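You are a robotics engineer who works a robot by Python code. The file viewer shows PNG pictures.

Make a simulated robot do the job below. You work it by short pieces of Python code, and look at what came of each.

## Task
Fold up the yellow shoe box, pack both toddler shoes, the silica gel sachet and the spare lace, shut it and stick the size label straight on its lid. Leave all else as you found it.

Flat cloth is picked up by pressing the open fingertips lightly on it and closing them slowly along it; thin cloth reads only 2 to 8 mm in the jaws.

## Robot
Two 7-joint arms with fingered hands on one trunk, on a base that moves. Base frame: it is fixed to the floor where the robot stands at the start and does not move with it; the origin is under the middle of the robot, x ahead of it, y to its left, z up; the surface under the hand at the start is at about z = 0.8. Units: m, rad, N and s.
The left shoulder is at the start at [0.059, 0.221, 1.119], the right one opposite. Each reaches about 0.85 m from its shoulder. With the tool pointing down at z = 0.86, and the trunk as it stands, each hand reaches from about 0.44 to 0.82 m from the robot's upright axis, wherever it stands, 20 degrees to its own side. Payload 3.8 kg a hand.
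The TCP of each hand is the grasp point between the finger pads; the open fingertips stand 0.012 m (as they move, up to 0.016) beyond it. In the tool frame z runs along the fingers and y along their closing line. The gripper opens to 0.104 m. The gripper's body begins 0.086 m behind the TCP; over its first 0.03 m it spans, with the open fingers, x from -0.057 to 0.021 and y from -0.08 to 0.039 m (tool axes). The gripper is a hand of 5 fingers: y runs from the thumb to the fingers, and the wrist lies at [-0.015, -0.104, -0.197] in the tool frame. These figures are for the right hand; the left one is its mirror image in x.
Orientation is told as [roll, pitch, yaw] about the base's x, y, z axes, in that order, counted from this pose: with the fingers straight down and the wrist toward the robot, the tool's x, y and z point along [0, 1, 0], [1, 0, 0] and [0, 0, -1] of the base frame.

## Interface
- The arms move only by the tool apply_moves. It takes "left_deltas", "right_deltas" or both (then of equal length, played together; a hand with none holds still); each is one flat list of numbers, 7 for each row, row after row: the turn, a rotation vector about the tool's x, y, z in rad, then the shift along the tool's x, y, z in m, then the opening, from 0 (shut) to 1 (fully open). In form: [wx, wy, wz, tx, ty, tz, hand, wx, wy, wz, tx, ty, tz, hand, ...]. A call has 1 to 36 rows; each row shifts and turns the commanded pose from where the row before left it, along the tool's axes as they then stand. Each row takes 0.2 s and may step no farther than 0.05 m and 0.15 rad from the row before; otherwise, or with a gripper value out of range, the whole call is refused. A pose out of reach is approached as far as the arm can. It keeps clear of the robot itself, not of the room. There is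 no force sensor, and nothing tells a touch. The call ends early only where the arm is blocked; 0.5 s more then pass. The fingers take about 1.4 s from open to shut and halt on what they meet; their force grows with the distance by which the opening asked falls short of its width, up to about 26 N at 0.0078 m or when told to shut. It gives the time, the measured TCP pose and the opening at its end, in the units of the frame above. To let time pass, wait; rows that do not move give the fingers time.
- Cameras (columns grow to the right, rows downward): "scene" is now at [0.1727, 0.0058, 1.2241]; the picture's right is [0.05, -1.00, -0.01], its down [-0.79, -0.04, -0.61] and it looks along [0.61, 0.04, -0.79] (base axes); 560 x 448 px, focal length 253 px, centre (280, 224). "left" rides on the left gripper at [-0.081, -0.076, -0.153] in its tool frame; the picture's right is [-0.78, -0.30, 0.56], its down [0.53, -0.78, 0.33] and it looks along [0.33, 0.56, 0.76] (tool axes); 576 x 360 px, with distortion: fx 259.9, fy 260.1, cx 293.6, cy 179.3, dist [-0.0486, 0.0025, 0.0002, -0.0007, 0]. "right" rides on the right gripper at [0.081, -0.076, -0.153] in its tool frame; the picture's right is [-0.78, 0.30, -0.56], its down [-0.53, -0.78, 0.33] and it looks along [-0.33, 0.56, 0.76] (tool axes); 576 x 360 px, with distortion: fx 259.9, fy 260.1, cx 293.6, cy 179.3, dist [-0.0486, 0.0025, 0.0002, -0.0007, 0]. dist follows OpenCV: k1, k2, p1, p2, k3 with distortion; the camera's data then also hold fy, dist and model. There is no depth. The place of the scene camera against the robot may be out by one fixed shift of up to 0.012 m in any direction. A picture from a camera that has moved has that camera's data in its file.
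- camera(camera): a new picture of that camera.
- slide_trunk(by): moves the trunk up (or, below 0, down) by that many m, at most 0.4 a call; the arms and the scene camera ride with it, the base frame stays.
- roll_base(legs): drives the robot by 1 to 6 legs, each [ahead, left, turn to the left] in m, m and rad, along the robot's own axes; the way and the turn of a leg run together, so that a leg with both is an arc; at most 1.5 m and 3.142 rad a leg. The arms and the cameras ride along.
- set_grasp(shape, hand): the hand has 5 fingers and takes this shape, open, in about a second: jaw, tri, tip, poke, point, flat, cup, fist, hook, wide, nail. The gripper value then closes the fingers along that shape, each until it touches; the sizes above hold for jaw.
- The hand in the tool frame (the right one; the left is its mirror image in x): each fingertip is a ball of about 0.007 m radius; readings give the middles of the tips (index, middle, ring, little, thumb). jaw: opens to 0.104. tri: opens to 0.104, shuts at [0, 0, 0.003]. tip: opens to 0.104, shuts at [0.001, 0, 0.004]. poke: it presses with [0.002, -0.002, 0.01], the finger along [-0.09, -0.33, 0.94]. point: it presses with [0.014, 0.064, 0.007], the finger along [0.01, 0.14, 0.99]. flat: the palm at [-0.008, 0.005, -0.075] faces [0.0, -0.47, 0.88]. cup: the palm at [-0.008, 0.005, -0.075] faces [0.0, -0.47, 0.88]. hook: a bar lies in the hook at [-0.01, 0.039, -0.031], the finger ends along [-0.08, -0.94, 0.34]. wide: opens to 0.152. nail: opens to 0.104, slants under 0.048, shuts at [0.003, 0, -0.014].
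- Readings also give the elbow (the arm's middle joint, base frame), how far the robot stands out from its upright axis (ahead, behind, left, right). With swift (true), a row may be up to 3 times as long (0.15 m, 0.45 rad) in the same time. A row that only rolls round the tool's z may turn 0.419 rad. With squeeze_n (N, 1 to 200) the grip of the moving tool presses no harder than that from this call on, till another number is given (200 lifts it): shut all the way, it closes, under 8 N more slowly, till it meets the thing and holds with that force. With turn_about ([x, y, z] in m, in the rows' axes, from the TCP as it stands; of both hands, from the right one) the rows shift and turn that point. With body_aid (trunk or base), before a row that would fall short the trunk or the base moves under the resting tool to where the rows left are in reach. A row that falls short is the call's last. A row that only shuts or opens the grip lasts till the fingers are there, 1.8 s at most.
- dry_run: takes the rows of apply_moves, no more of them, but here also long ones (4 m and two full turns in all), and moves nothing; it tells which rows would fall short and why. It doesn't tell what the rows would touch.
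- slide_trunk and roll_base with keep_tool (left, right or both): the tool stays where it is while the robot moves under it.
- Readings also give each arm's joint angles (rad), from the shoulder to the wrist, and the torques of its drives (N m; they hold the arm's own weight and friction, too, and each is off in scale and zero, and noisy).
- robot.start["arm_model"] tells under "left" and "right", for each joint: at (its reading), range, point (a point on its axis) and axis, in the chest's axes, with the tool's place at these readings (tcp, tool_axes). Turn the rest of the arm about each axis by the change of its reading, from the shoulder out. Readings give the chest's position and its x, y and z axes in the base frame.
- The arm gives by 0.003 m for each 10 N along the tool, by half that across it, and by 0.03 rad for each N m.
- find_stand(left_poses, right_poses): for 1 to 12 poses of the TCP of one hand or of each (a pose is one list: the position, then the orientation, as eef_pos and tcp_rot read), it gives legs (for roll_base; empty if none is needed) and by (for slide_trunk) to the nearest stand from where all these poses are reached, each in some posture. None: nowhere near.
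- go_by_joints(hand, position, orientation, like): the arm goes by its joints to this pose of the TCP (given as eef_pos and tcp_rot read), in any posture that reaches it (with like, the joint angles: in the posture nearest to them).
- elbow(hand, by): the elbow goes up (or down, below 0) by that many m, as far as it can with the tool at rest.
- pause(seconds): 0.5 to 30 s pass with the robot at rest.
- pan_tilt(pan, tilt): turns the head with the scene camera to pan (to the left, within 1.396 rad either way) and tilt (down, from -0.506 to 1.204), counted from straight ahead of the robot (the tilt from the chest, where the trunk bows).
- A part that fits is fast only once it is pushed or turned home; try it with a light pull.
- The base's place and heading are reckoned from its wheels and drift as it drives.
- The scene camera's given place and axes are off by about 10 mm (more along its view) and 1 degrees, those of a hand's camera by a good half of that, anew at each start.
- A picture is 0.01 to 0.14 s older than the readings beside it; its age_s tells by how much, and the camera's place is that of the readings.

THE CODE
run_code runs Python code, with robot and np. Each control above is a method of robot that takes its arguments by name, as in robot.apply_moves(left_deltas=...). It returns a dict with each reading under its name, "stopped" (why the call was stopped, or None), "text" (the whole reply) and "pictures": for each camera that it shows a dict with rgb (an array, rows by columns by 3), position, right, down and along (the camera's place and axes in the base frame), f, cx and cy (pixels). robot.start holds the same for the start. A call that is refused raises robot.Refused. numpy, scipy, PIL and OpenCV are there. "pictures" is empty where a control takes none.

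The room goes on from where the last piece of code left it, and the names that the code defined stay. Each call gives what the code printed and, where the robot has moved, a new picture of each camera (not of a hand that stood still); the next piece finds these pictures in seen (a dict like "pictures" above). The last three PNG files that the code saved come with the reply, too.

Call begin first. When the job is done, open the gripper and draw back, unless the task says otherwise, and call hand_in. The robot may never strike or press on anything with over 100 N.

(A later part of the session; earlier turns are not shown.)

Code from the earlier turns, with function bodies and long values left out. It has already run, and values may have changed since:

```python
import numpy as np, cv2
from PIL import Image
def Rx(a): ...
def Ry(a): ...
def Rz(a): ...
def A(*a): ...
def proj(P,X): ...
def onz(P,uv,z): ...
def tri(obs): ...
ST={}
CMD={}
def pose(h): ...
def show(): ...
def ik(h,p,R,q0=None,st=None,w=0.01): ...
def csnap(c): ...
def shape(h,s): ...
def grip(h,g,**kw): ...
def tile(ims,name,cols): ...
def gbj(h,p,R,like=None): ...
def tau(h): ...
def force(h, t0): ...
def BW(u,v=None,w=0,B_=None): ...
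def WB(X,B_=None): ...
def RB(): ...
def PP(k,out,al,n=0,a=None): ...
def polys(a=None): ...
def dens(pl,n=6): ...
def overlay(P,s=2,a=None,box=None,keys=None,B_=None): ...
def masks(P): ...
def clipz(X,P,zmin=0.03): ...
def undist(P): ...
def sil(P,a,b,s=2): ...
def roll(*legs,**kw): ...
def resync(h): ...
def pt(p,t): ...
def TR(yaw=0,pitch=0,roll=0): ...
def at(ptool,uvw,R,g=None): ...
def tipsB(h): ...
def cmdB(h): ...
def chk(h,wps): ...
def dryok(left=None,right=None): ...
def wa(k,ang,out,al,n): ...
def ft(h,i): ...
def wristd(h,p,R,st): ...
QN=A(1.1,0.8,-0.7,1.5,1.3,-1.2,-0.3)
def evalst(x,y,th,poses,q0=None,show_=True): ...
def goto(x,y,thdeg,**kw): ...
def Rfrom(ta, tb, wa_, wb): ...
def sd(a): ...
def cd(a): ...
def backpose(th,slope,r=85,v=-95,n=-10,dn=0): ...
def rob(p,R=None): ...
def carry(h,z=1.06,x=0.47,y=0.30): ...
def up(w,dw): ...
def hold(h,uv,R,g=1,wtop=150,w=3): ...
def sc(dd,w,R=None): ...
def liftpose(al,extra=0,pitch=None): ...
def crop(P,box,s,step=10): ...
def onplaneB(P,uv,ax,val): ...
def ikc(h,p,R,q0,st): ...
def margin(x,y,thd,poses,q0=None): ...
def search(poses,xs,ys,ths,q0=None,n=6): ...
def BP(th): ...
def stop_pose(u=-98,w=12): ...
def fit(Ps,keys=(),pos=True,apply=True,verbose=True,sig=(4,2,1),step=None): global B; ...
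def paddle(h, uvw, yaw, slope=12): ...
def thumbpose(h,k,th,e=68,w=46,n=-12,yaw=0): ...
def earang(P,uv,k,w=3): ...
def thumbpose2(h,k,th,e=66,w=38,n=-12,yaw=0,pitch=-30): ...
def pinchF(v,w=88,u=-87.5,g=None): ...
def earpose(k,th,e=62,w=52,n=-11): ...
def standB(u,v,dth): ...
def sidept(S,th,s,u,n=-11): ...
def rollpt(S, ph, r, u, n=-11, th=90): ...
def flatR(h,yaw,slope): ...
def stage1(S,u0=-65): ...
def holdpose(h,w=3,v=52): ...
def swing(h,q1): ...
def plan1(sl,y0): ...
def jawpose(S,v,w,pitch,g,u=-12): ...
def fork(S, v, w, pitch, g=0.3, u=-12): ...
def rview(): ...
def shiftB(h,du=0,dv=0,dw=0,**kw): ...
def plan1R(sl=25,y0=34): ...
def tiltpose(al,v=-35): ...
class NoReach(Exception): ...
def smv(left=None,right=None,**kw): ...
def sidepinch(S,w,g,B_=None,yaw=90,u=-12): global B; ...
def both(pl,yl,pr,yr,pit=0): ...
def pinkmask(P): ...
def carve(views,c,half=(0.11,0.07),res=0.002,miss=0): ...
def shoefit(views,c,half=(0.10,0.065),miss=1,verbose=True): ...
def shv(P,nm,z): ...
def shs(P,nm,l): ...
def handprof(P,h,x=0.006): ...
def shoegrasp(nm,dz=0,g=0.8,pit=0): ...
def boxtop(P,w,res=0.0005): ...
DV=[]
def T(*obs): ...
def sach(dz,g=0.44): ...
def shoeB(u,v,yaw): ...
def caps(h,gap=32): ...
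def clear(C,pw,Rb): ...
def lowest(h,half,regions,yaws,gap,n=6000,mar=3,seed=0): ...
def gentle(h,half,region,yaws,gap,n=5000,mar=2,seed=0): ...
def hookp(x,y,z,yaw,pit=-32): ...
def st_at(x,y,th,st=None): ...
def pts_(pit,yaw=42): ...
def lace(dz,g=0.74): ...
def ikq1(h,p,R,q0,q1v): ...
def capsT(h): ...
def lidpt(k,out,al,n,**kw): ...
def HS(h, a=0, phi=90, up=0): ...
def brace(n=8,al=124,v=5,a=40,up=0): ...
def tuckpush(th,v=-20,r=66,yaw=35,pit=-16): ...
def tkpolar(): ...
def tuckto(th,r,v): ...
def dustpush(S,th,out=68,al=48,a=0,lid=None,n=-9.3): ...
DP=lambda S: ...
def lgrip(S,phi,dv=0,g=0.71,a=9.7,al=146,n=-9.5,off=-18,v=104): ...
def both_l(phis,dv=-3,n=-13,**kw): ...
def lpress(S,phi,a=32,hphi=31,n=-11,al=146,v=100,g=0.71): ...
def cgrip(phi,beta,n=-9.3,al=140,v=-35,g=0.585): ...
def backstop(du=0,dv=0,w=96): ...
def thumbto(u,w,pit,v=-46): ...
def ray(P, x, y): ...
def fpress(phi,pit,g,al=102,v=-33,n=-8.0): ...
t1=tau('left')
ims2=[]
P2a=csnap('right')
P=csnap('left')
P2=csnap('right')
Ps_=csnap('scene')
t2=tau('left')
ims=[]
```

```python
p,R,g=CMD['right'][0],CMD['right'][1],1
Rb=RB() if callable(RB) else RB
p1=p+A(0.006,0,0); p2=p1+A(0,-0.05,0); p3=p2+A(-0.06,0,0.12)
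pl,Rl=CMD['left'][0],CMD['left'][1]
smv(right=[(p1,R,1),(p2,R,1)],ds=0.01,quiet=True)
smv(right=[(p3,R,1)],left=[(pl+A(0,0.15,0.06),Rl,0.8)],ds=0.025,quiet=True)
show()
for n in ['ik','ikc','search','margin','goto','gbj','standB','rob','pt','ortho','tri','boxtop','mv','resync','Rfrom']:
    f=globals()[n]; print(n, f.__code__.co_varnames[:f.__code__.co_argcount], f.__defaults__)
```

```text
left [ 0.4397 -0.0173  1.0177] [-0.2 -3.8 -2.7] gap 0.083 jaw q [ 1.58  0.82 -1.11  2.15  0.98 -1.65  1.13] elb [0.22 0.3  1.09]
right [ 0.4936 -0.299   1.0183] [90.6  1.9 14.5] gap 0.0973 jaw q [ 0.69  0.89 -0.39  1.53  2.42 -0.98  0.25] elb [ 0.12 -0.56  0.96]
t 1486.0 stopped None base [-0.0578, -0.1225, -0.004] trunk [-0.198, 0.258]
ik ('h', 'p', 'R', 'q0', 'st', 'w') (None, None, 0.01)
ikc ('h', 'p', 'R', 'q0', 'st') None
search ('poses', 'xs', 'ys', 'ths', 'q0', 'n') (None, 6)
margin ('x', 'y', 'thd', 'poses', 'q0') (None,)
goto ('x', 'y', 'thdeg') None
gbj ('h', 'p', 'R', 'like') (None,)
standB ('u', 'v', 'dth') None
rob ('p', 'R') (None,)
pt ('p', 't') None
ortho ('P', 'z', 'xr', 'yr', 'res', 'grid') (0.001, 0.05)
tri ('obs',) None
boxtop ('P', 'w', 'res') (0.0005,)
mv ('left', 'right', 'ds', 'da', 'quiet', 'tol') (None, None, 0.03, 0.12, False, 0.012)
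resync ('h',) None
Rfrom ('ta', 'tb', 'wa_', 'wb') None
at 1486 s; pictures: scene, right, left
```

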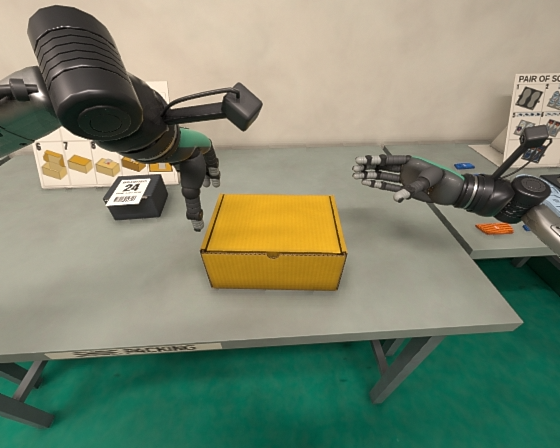

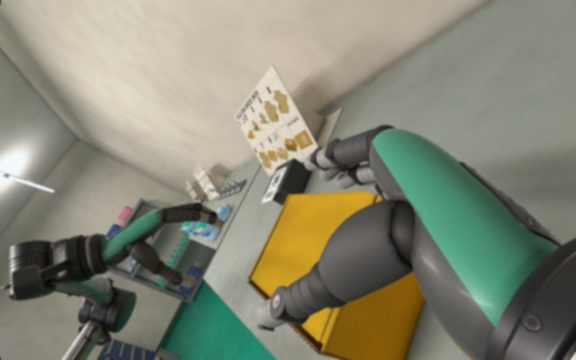

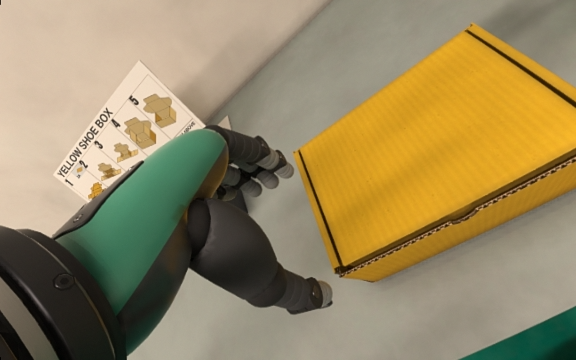

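```python
for h in ('left','right'): print(h,np.round(robot.start['arm_model'][h]['range'],2).tolist())
p,R=pose('left')[:2]
print(ik('left',p,R))
print(ikc('left',p,R,QN,ST))
try: print(margin(-0.058,-0.1225,0,[('left',p,R)]))
except Exception as e: print('err',repr(e))
print(ST.keys())
Ps_=csnap('scene'); Image.fromarray(crop(Ps_,(20,70,200,230),6)).save('s.png')
tile([cv2.resize(d['rgb'],None,fx=1,fy=1) for d in DV if d['rgb'].shape[0]==360],'dv.png',2)
```

```text
left [[-1.15, 2.97], [-0.4, 2.57], [-2.57, 2.57], [0.03, 2.51], [-2.86, 2.86], [-2.01, 2.01], [-3.0, 3.0]]
right [[-1.15, 2.97], [-0.4, 2.57], [-2.57, 2.57], [0.03, 2.51], [-2.86, 2.86], [-2.01, 2.01], [-3.0, 3.0]]
(array([ 1.57973824,  0.8156258 , -1.11345783,  2.14741959,  0.98290753,
       -1.64305116,  1.13048103]), 5.281687665605183e-08)
(array([ 1.60767901,  0.82465241, -1.14295562,  2.14731802,  0.99636216,
       -1.62702434,  1.14089338]), 2.6161742533475156e-05, 0.3659519822103028)
err AttributeError("'list' object has no attribute 'items'")
dict_keys(['stopped', 'text', 'time', 'left_eef_pos', 'left_tcp_rot', 'left_finger_gap', 'left_shape', 'left_fingertips', 'left_joint angles', 'left_joint torques', 'left_elbow', 'right_eef_pos', 'right_tcp_rot', 'right_finger_gap', 'right_shape', 'right_fingertips', 'right_joint angles', 'right_joint torques', 'right_elbow', 'trunk travel left (down, up)', 'robot x, y, heading', 'stands out', 'chest position', 'chest axes', 'head pan, tilt', "left joints allow a turn about the tool's z of", "right joints allow a turn about the tool's z of", 'right hand out of reach, approached as far as the arm can', 'left hand out of reach, approached as far as the arm can'])
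at 1488 s; pictures: s.png, dv.png
```

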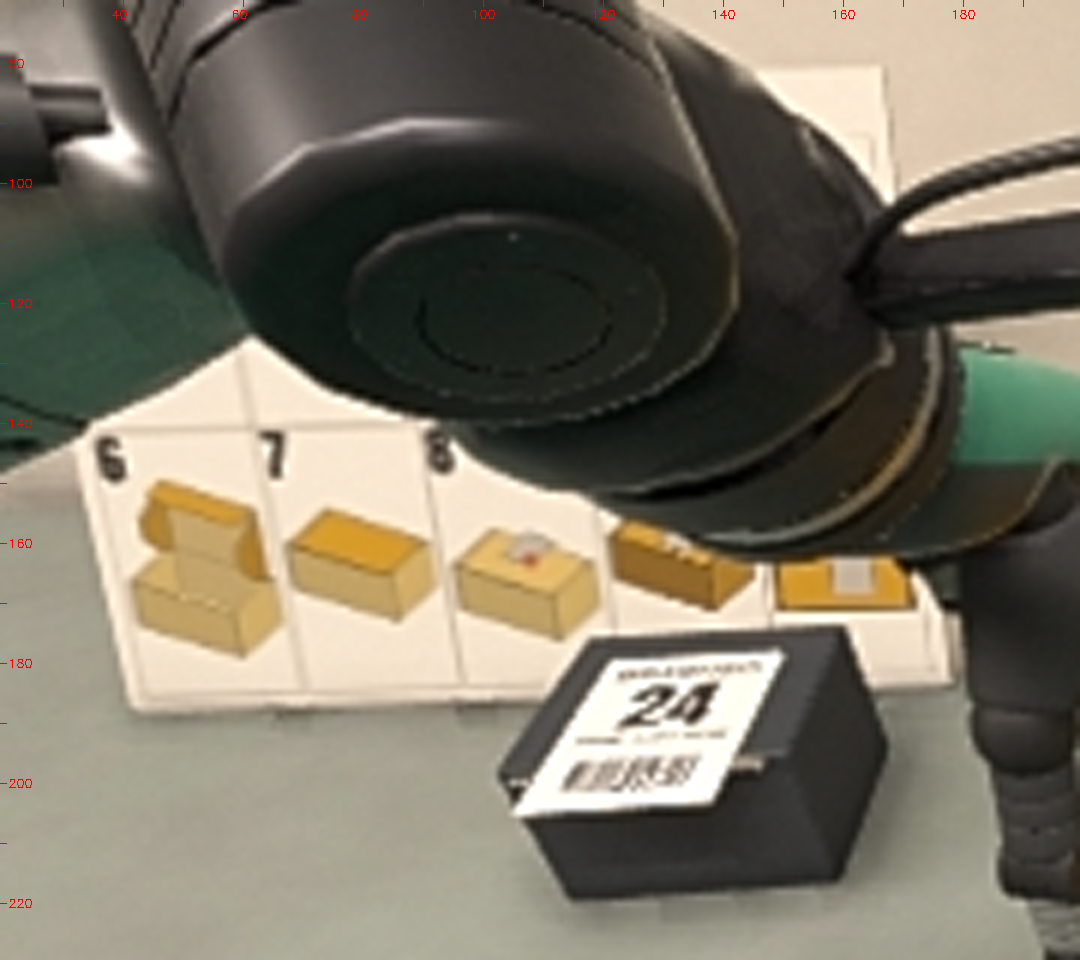

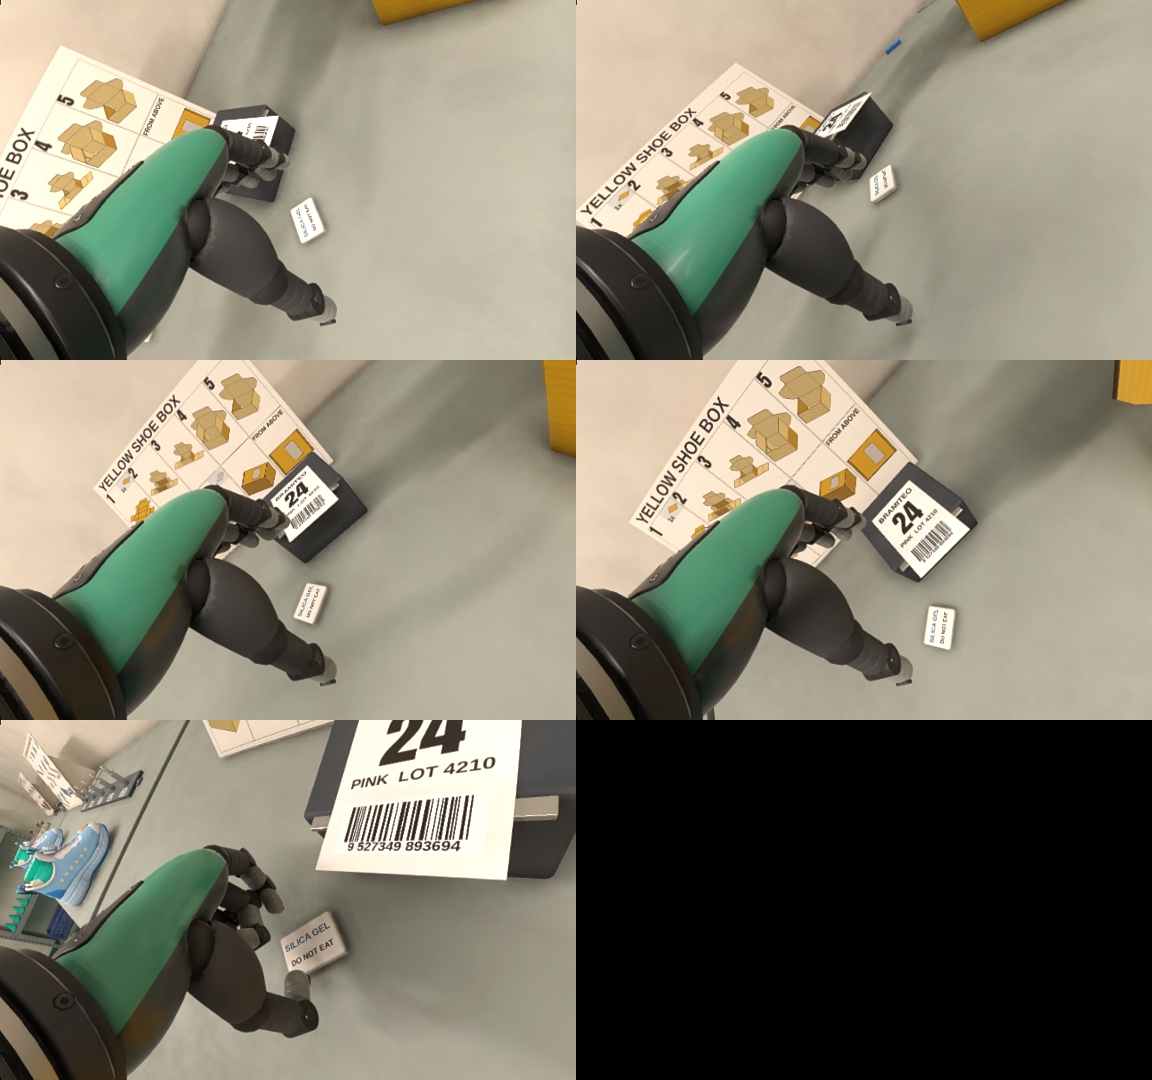

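```python
def PU(yaw,pitch=0,roll=0):
    # palm up: fingers forward, thumb on top; pitch>0 points the fingers down
    R=np.array([[0,0,1],[-1,0,0],[0,-1,0]],float)  # columns x,y,z
    return Rz(yaw)@Ry(pitch)@Rx(roll)@R
print(PU(0), np.linalg.det(PU(0)), PU(0,20)[:,2])
rng=np.array(robot.start['arm_model']['left']['range'])
def sols(h,p,R,n=25,seed=0):
    rs=np.random.RandomState(seed); out=[]
    for i in range(n):
        q0=rng[:,0]+(rng[:,1]-rng[:,0])*(0.15+0.7*rs.rand(7))
        q0[:4]=QN[:4]+0.3*rs.randn(4); q0=np.clip(q0,rng[:,0]+0.05,rng[:,1]-0.05)
        q,e,m=ikc(h,p,R,q0,ST)
        if e<1e-3 and not any(np.abs(q-o[0]).max()<0.3 for o in out): out.append((q,m))
    return out
for nm,p,R in [('lab',A(0.615,0.24,0.876),PU(6,0)),('lab15',A(0.615,0.24,0.876),PU(6,15)),('lid',BW(-42,-20,150),PU(-3,18)),('lid30',BW(-42,-20,165),PU(-3,30))]:
    print(nm)
    for q,m in sols('left',p,R,12): print('  ',q.round(2),round(m,2))
```

```text
[[ 0.  0.  1.]
 [-1.  0.  0.]
 [ 0. -1.  0.]] 1.0 [ 0.93969262  0.         -0.34202014]
lab
   [ 0.96  1.08 -0.98  1.7  -2.64  0.81  0.95] 0.22
   [ 1.21  1.13 -1.3   1.7   0.51 -0.76 -2.05] 0.81
   [ 0.97  1.08 -0.99  1.7   0.5  -0.81 -2.18] 0.81
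   [ 0.75 -0.39  0.69  1.7  -0.14 -1.13  2.49] 0.01
lab15
   [ 0.97  0.95 -0.79  1.6  -2.36  1.13  0.62] 0.51
   [ 0.92 -0.36  0.7   1.6   2.76  1.39 -0.58] 0.04
   [ 1.26  1.06 -1.2   1.6   0.91 -1.   -2.39] 0.61
   [ 0.99  0.97 -0.82  1.6   0.8  -1.11 -2.51] 0.5
   [ 0.87 -0.29  0.62  1.6  -0.31 -1.42  2.63] 0.11
   [ 1.29  1.06 -1.24  1.6  -2.23  0.99  0.76] 0.64
lid
   [ 0.53 -0.39 -0.59  1.95  2.68  1.89  0.33] 0.01
   [ 1.63  0.36 -1.47  1.95 -2.26  1.62  1.49] 0.38
   [ 1.65  0.36 -1.49  1.95  0.89 -1.61 -1.64] 0.4
lid30
   [ 1.75  0.33 -1.46  1.81 -1.94  1.62  1.4 ] 0.39
   [ 1.76  0.33 -1.47  1.81  1.21 -1.61 -1.74] 0.4
   [ 2.08  0.32 -1.78  1.81 -1.69  1.34  1.47] 0.67
at 1488 s; pictures: none, as the robot has not moved
```

```python
Image.fromarray(crop(DV[3],(235,50,345,160),9)).save('c1.png')
Image.fromarray(crop(DV[2],(200,50,330,160),8)).save('c2.png')
```

```text
at 1488 s; pictures: c1.png, c2.png
```

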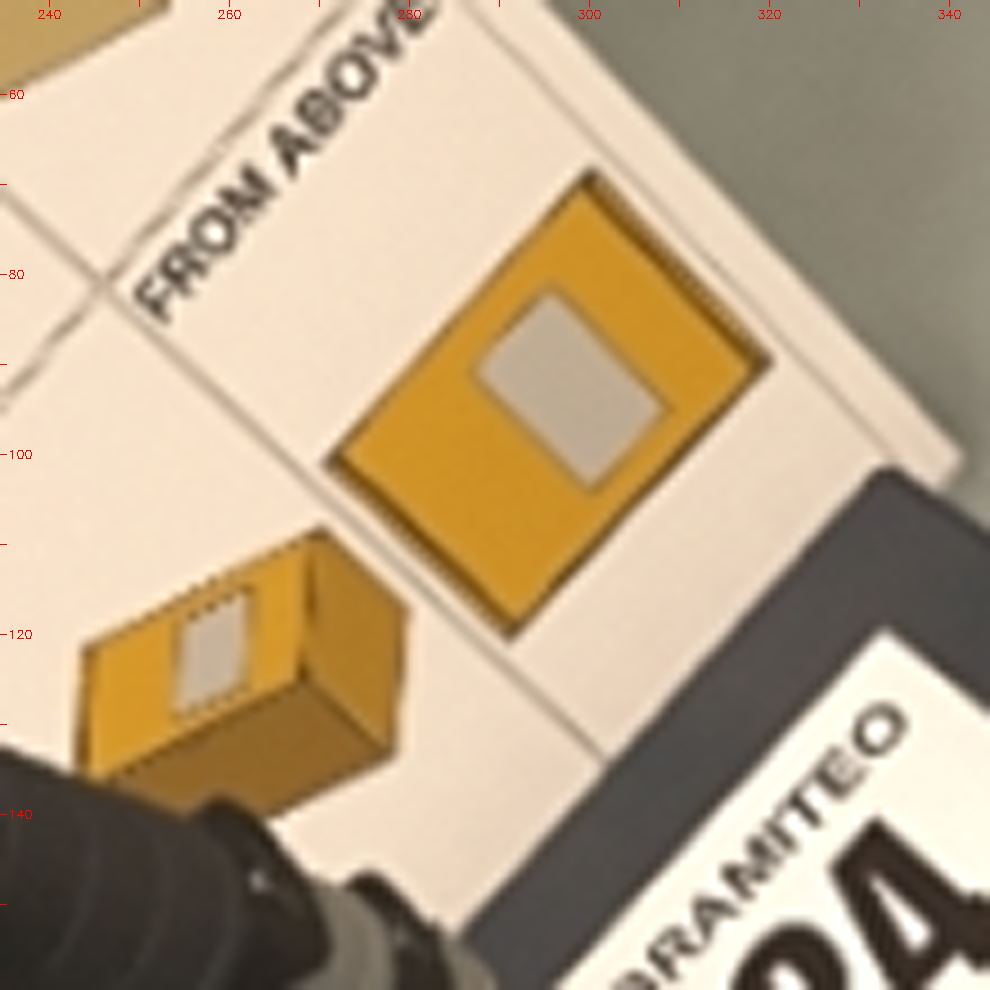

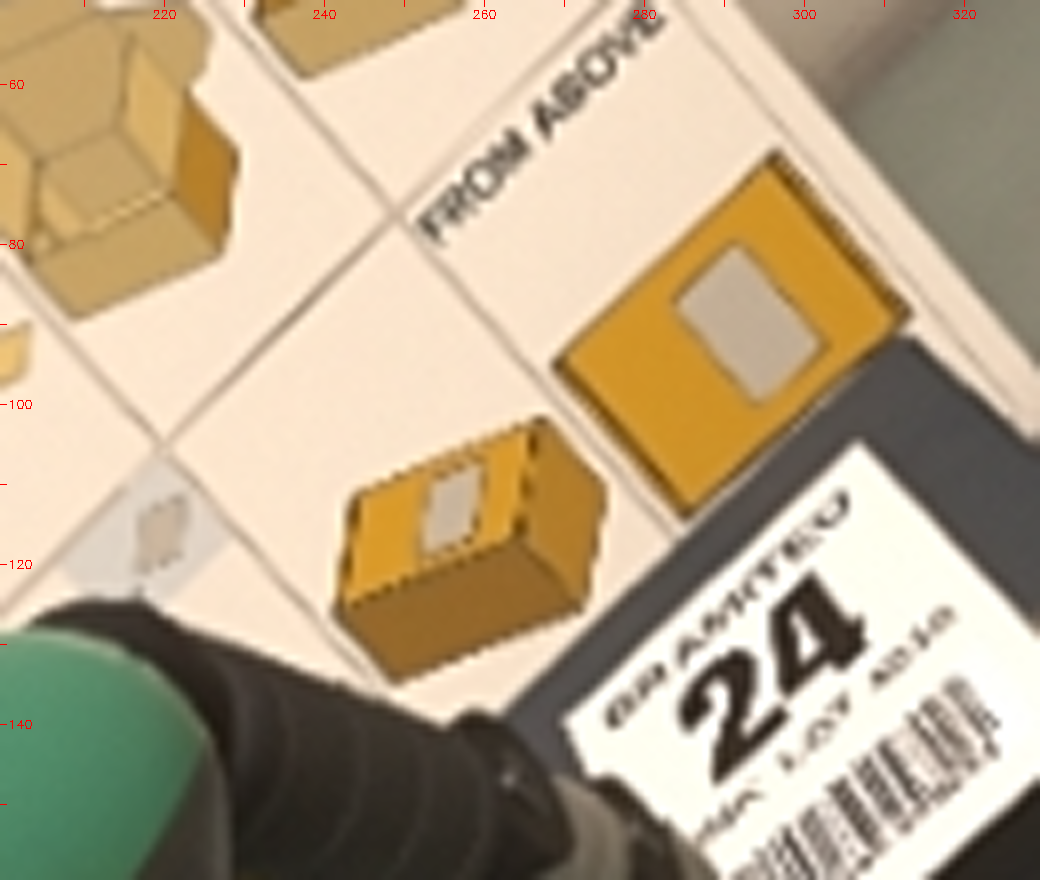

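```python
def rect(q,l):
    H=cv2.getPerspectiveTransform(np.float32(q),np.float32([[-130,87],[130,87],[130,-87],[-130,-87]]))
    return cv2.perspectiveTransform(np.float32([l]),H)[0]
l1=rect([(324,461),(591,167),(773,362),(511,641)],[(471,371),(551,286),(672,408),(592,494)])
l2=rect([(551,364),(776,149),(913,313),(686,521)],[(672,302),(737,241),(828,345),(761,408)])
print(l1.round(1),l1.mean(0)); print(l2.round(1),l2.mean(0))
```

```text
[[-18.4  55.9]
 [ 58.3  54.8]
 [ 60.  -58.4]
 [-19.  -58.6]] [20.220078  -1.5882397]
[[-17.3  55.1]
 [ 57.1  54.7]
 [ 59.2 -59. ]
 [-17.9 -59.7]] [20.273504  -2.2278223]
at 1488 s; pictures: none, as the robot has not moved
```

```python
pl,Rl=CMD['left'][0],CMD['left'][1]
smv(left=[(A(0.47,0.22,1.05),Rl,0.5)],ds=0.035,quiet=True)
q,e,m=ikc('left',A(0.52,0.24,1.0),PU(6,10),A(1.2,1.1,-1.25,1.7,0.6,-0.9,-2.1),ST); print(q,e,m)
gbj('left',A(0.52,0.24,1.0),PU(6,10),[float(x) for x in q])
show()
```

```text
[ 1.35264649  1.41886909 -1.10141667  2.09449763  1.01395949 -1.14217729
 -2.27886757] 4.062665242214726e-06 0.4187723721509671
left gbj at [0.5199 0.239  1.0005] q [ 1.33  1.42 -1.08  2.1   1.01 -1.14 -2.28] None
left [0.5199 0.239  1.0005] [   0.7   80.2 -173.4] gap 0.0517 jaw q [ 1.33  1.42 -1.08  2.1   1.01 -1.14 -2.28] elb [0.07 0.38 1.1 ]
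right [ 0.4936 -0.299   1.0183] [90.6  1.9 14.5] gap 0.0973 jaw q [ 0.69  0.89 -0.39  1.53  2.42 -0.98  0.24] elb [ 0.12 -0.56  0.97]
t 1495.9 stopped None base [-0.0578, -0.1226, -0.004] trunk [-0.198, 0.258]
at 1496 s; pictures: scene, left
```

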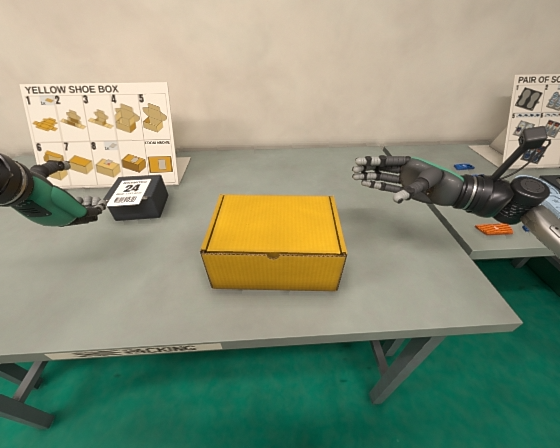

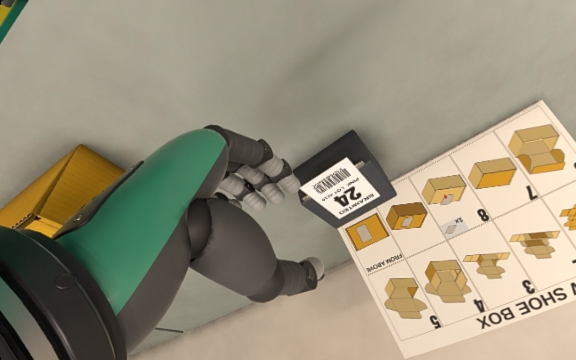

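```python
P=csnap('left'); LVs=[P]
for uv in [(299,189),(346,157),(381,196),(339,219)]: print(onz(P,uv,0.877).round(4))
for p,R in [(A(0.53,0.20,0.93),PU(6,0)),(A(0.53,0.25,0.885),PU(6,0)),(A(0.56,0.19,0.99),PU(6,20))]:
    smv(left=[(p,R,0.5)],ds=0.02,quiet=True); robot.pause(seconds=0.5); LVs.append(csnap('left'))
tile([crop(P,(250,100,550,330),2) for P in LVs],'lv.png',2)
show()
```

```text
Traceback (most recent call last):
  File "code244", line 2, in <module>
    for uv in [(299,189),(346,157),(381,196),(339,219)]: print(onz(P,uv,0.877).round(4))
                                                               ~~~^^^^^^^^^^^^
TypeError: ray() missing 1 required positional argument: 'y'
at 1498 s; pictures: none, as the robot has not moved
```

```python
print({k:(v if k!='rgb' else None) for k,v in P.items()}); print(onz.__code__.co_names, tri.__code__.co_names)
def ray(P,uv):
    fx=P['f']; fy=P.get('fy',fx) or fx
    d=P.get('dist'); d=np.zeros(5) if d is None else np.array(d,float)
    Kc=np.array([[fx,0,P['cx']],[0,fy,P['cy']],[0,0,1.]])
    x,y=cv2.undistortPointsIter(np.array([[uv]],float),Kc,d,None,None,(3,50,1e-9))[0,0]
    v=np.array(P['along'])+x*np.array(P['right'])+y*np.array(P['down'])
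    return v/np.linalg.norm(v)
for uv in [(299,189),(346,157),(381,196),(339,219),(20,20)]:
    X=onz(P,uv,0.877); print(X.round(4),np.round(proj(P,X),2))
```

```text
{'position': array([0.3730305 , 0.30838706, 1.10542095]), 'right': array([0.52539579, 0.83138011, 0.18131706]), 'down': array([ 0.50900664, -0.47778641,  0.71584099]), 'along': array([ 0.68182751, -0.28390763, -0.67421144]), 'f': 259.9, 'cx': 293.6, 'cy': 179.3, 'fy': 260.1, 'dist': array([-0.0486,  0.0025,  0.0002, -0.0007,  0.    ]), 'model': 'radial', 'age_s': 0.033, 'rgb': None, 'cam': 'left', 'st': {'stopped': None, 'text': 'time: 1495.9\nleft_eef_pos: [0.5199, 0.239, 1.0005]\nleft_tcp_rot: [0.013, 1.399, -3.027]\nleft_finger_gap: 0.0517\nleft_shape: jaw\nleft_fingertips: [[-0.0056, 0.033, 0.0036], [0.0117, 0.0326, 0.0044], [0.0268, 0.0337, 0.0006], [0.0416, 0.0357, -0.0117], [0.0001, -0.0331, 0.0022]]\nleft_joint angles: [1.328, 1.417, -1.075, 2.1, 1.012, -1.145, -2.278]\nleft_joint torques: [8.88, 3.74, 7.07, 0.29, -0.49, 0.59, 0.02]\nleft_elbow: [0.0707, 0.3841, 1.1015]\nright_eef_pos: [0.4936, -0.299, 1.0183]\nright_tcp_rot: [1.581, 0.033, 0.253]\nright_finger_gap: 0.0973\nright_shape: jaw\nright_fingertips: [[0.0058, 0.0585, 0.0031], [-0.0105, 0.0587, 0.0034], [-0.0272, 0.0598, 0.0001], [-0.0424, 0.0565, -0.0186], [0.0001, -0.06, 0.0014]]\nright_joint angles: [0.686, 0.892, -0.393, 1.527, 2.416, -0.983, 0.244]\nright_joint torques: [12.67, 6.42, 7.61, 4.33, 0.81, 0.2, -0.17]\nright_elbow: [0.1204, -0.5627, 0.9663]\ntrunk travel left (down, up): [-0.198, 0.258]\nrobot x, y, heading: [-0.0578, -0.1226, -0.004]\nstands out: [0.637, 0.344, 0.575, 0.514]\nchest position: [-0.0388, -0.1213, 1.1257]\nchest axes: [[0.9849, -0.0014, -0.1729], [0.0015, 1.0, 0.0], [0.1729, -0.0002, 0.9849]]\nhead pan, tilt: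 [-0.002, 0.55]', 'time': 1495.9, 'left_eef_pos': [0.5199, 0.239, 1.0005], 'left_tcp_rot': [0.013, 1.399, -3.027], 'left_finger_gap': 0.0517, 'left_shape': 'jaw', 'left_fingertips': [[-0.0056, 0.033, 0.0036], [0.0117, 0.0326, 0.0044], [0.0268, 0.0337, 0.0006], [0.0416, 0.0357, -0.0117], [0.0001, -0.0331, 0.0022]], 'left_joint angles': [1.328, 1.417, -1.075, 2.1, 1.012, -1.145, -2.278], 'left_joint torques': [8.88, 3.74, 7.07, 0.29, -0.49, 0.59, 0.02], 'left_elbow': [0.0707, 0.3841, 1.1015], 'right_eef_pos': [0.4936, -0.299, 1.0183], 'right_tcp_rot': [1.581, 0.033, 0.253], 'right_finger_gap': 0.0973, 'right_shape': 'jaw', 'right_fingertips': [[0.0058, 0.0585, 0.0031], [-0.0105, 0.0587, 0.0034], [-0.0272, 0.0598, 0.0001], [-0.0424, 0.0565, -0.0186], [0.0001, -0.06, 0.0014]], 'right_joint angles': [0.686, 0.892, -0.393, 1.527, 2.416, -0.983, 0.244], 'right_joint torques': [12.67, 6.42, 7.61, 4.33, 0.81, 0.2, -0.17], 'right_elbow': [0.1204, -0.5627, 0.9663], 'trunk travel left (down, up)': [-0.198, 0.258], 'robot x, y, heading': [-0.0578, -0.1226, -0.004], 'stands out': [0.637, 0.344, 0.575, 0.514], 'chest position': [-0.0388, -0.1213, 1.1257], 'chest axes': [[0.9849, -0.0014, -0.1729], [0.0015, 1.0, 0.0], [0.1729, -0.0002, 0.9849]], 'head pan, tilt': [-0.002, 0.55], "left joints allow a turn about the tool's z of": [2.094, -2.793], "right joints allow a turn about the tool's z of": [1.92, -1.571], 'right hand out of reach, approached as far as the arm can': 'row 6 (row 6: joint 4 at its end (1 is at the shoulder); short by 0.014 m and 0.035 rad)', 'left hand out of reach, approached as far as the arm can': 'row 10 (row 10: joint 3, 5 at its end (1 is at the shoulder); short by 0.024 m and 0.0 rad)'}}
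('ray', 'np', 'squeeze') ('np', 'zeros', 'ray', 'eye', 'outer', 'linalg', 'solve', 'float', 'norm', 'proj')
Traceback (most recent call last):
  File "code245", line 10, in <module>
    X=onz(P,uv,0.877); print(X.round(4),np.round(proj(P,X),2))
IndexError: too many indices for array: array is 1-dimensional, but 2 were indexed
at 1498 s; pictures: none, as the robot has not moved
```

```python
def ray(P,uv):
    uv=np.array(uv,float).reshape(-1,1,2)
    fx=P['f']; fy=P.get('fy',fx) or fx
    d=P.get('dist'); d=np.zeros(5) if d is None else np.array(d,float)
    Kc=np.array([[fx,0,P['cx']],[0,fy,P['cy']],[0,0,1.]])
    xy=cv2.undistortPointsIter(uv,Kc,d,None,None,(3,50,1e-9))[:,0]
    v=np.array(P['along'])[None]+xy[:,:1]*np.array(P['right'])[None]+xy[:,1:]*np.array(P['down'])[None]
    return v/np.linalg.norm(v,axis=1,keepdims=True)
Xs=[]
for uv in [(299,189),(346,157),(381,196),(339,219),(20,20)]:
    X=onz(P,uv,0.877); Xs.append(X); print(X.round(4),np.round(proj(P,X),2))
assert min(x[0] for x in Xs[:4])>0.585
LVs=[P]
for p,R in [(A(0.53,0.20,0.93),PU(6,0)),(A(0.53,0.25,0.885),PU(6,0)),(A(0.56,0.19,0.99),PU(6,20))]:
    smv(left=[(p,R,0.5)],ds=0.02,quiet=True); robot.pause(seconds=0.5); LVs.append(csnap('left'))
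tile([crop(P,(250,100,550,330),2) for P in LVs],'lv.png',2)
show()
```

```text
[0.6256 0.2075 0.877 ] [[298.99 189.02]]
[0.6162 0.284  0.877 ] [[345.99 157.02]]
[0.7328 0.2949 0.877 ] [[380.99 196.02]]
[0.7382 0.2178 0.877 ] [[338.99 219.01]]
[0.3304 0.1545 0.877 ] [[19.97 20.06]]
left [0.5603 0.1901 0.9886] [  -0.6   70.  -174.6] gap 0.0517 jaw q [ 1.41  1.1  -1.06  1.87  1.06 -1.41 -2.33] elb [0.15 0.35 1.08]
right [ 0.4934 -0.2989  1.0183] [90.6  1.9 14.5] gap 0.0973 jaw q [ 0.69  0.89 -0.39  1.53  2.42 -0.98  0.24] elb [ 0.12 -0.56  0.97]
t 1505.8 stopped None base [-0.0578, -0.1226, -0.004] trunk [-0.198, 0.258]
at 1506 s; pictures: scene, left, lv.png
```

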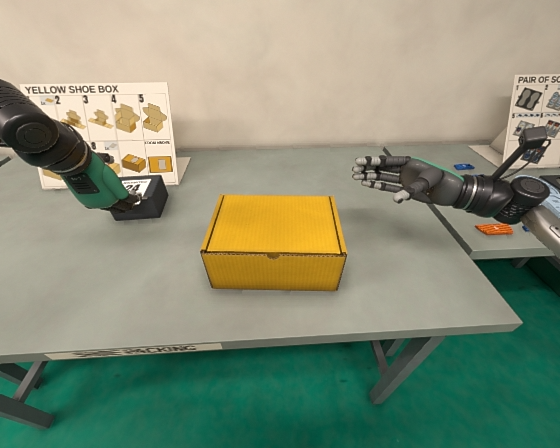

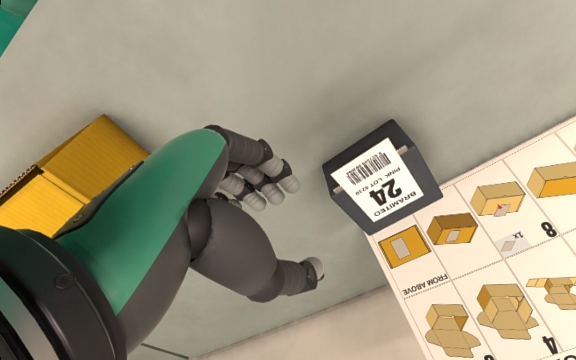

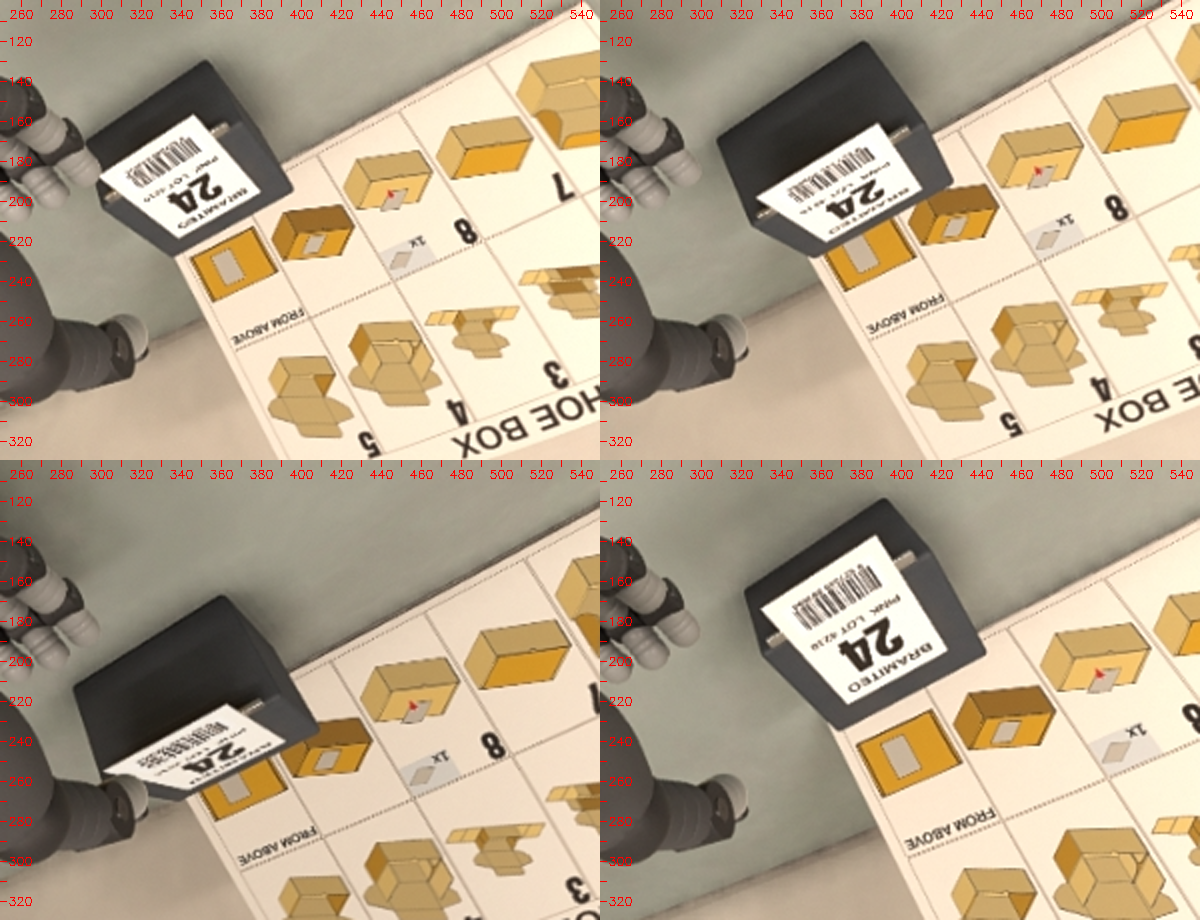

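```python
from scipy.ndimage import map_coordinates
def edgefit(P,a,b,chan=None,rad=3.0,t0=0.12,t1=0.88,n=25,sign=None):
    img=P['rgb'].astype(float); g=img[...,2] if chan is None else chan(img)
    a=np.array(a,float);b=np.array(b,float); d=(b-a)/np.linalg.norm(b-a); nn=A(-d[1],d[0])
    ss=np.arange(-rad,rad+0.01,0.1); pts=[];ws=[]
    for t in np.linspace(t0,t1,n):
        c=a+(b-a)*t; xy=c[None]+ss[:,None]*nn[None]
        v=sum(map_coordinates(g,[xy[:,1]+k*d[1],xy[:,0]+k*d[0]],order=1,mode='nearest') for k in (-0.7,0,0.7))/3
        gr=np.convolve(np.gradient(v),np.ones(9)/9,'same'); gr=np.abs(gr) if sign is None else gr*sign
        i=np.argmax(gr); lo=max(0,i-10);hi=min(len(ss),i+11); w=np.clip(gr[lo:hi]-0.4*gr[i],0,None)
        pts.append(c+nn*(w@ss[lo:hi]/max(w.sum(),1e-9))); ws.append(gr[i])
    pts=np.array(pts); ws=np.array(ws); ok=ws>0.4*np.median(ws)
    D=ray(P,pts)
    for it in range(3):
        N=np.linalg.svd(D[ok])[2][2]; r=np.abs(D@N)*P['f']; ok=ok&(r<max(0.3,2.5*np.median(r[ok])))
    return N,pts[ok]
def quad(P,cs,**kw):
    Ns=[edgefit(P,cs[i],cs[(i+1)%4],**kw)[0] for i in range(4)]
    out=[]
    for i in range(4):
        d=np.cross(Ns[i-1],Ns[i]); d*=np.sign(d@P['along']); d/=np.linalg.norm(d)
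        out.append(np.ravel(proj(P,P['position']+0.3*d)))
    return np.array(out)
def cc(x,y,k): return (250+(x-600*(k%2))/2-0.25,100+(y-460*(k//2))/2-0.25)
man=[[(99,176),(193,114),(261,192),(178,239)],[(756,196),(877,123),(921,187),(827,243)],[(103,775),(229,704),(287,739),(184,792)],[(760,608),(877,535),(948,650),(848,705)]]
QS=[]
for k in range(4):
    cs=[cc(x,y,k) for x,y in man[k]]; q=quad(LVs[k],cs,rad=1.8); QS.append(q); print(np.round(q-np.array(cs),1).tolist())
LAB=[]
for i in range(4):
    r=tri([(LVs[k],QS[k][i]) for k in range(4)]); print(r); LAB.append(r[0] if isinstance(r,tuple) else r)
LAB=np.array(LAB)
print([np.linalg.norm(LAB[i]-LAB[(i+1)%4]) for i in range(4)])
d=(LAB[3]+LAB[2]-LAB[0]-LAB[1]); print('yaw',np.degrees(np.arctan2(d[1],d[0])), np.degrees(np.arctan2(-(LAB[1]+LAB[2]-LAB[0]-LAB[3])[0],(LAB[1]+LAB[2]-LAB[0]-LAB[3])[1])))
```

```text
[[-0.8, -0.0], [0.1, -0.0], [-0.1, -0.2], [-0.0, -0.6]]
[[-0.4, 0.6], [0.3, -0.2], [0.5, 1.0], [-0.6, -0.6]]
[[-0.4, -1.5], [-1.6, -0.1], [-0.4, 1.0], [1.8, -1.0]]
[[-0.0, 0.3], [-0.9, -0.3], [-0.1, -0.0], [-0.4, -0.4]]
(array([0.62196632, 0.20852128, 0.87747688]), [0.13265075290330564, 0.9183636436657363, 0.5410831192369564, 0.45732774996810965])
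(array([0.61608764, 0.2844294 , 0.87661382]), [0.20563171491923465, 0.7862086151562692, 0.3134127345329276, 0.5525871304952553])
(array([0.72980154, 0.29410027, 0.8770101 ]), [0.3069938242548582, 0.5646547498659278, 0.4441610838880268, 0.6918029118069723])
(array([0.73539186, 0.21809728, 0.87754325]), [0.21179788466077393, 0.6796057866085413, 0.347785348973778, 0.4615311875718443])
[np.float64(0.07614031440999564), np.float64(0.11412508465762321), np.float64(0.07621016390236446), np.float64(0.11382907466795315)]
yaw 4.843440594735388 4.317532051762962
at 1506 s; pictures: none, as the robot has not moved
```

```python
LO=(LAB[0]+LAB[1])/2; LY=4.6; ex=Rz(LY)@A(1,0,0); ey=Rz(LY)@A(0,1,0)
def Lc(X): return np.round(1000*A((X-LO)@ex,(X-LO)@ey,X[2]-LO[2]),1)
P=LVs[3]
ims=[crop(LVs[3],(315,110,450,245),6)]
for xy in [(766,636),(772,646),(908,549),(914,559)]:
    print(Lc(onz(P,cc(*xy,3),0.8755)))
for sh in ('tri','tip','jaw'):
    shape('left',sh); grip('left',0.0,squeeze_n=12); robot.pause(seconds=0.5); P=csnap('left')
    print(sh,P['st']['left_finger_gap'],np.round(np.array(P['st']['left_fingertips'])*1000,1).tolist())
    ims.append(crop(P,(220,130,355,265),6))
grip('left',0.35)
tile(ims,'g.png',2)
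```

```text
[ 22.  -48.1  -1.5]
[ 31.6 -49.8  -1.5]
[22.1 48.2 -1.5]
[30.8 48.2 -1.5]
tri 0.0001 [[-8.7, 3.5, 3.8], [9.5, 3.9, 4.2], [25.4, -6.2, -55.0], [35.9, -8.3, -61.7], [0.3, -7.4, 1.9]]
tip 0.0 [[-1.5, 4.6, 3.6], [8.2, -4.0, -46.9], [25.4, -6.9, -54.5], [36.2, -7.5, -61.7], [0.0, -7.5, 3.6]]
jaw 0.0173 [[-6.4, 49.6, 3.9], [11.1, 3.6, 5.1], [27.9, 9.4, 0.3], [42.0, 38.1, -12.2], [-0.4, -5.2, 2.7]]
at 1527 s; pictures: scene, left, g.png
```

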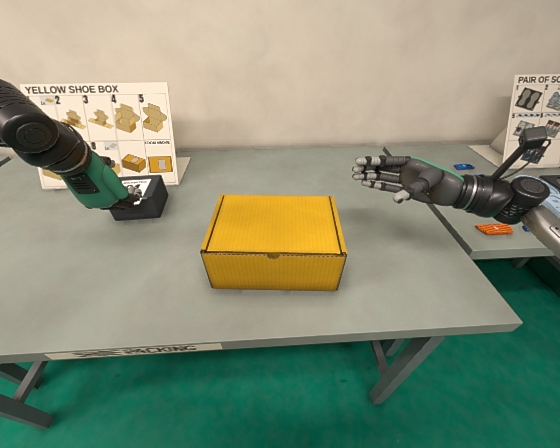

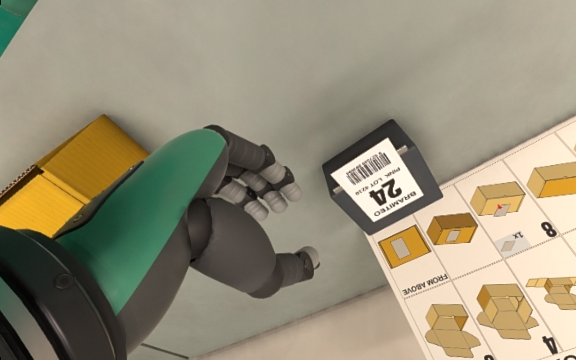

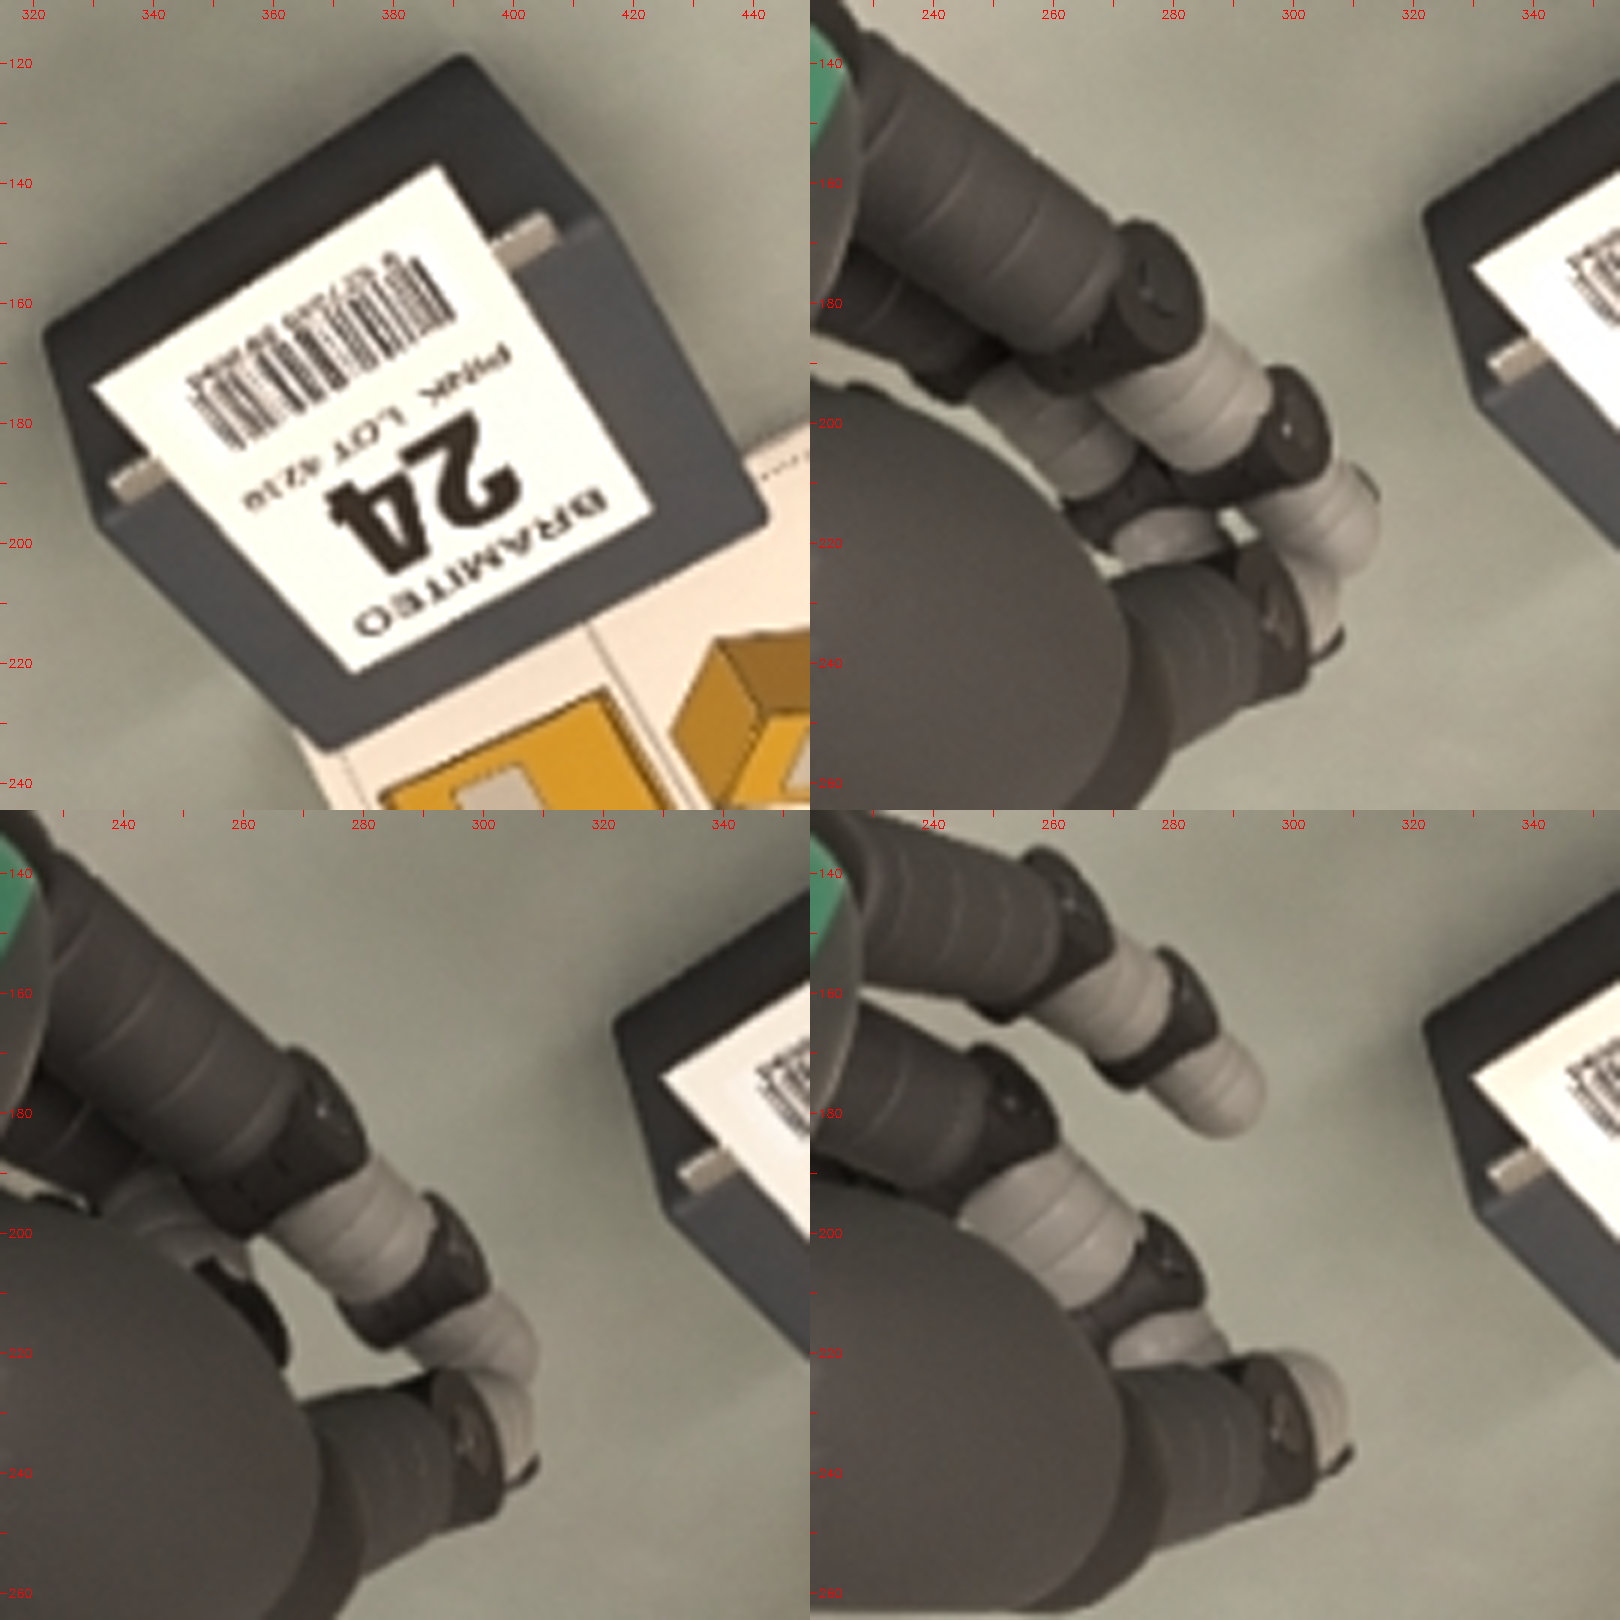

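```python
shape('left','tri'); grip('left',0.3,squeeze_n=12)
def LG_(d,dz=0,pit=0,g=0.3,dy=0): return (LO+ex*d/1000+ey*dy/1000+A(0,0,dz/1000),PU(LY,pit),g)
smv(left=[LG_(-70,60,10),LG_(-50,0,0)],ds=0.02,quiet=True)
smv(left=[LG_(-22,0,0)],ds=0.008,quiet=True); robot.pause(seconds=0.5)
P=csnap('left'); print(Lc(pose('left')[0]), np.round(np.array(P['st']['left_fingertips'])*1000,1).tolist())
im=crop(P,(220,130,420,310),5)
for X in LAB:
    x,y=np.ravel(proj(P,X)); cv2.circle(im,(int((x-220+0.5)*5),int((y-130+0.5)*5)),4,(255,0,0),-1)
Image.fromarray(im).save('l.png')
Image.fromarray(crop(csnap('scene'),(40,130,200,240),6)).save('s.png')
```

```text
[-22.1  -0.    0.5] [[-9.2, 23.3, 3.9], [8.6, 23.2, 4.2], [24.9, -7.6, -56.2], [36.3, -8.3, -61.1], [1.0, -24.3, 3.0]]
at 1537 s; pictures: scene, left, l.png, s.png
```

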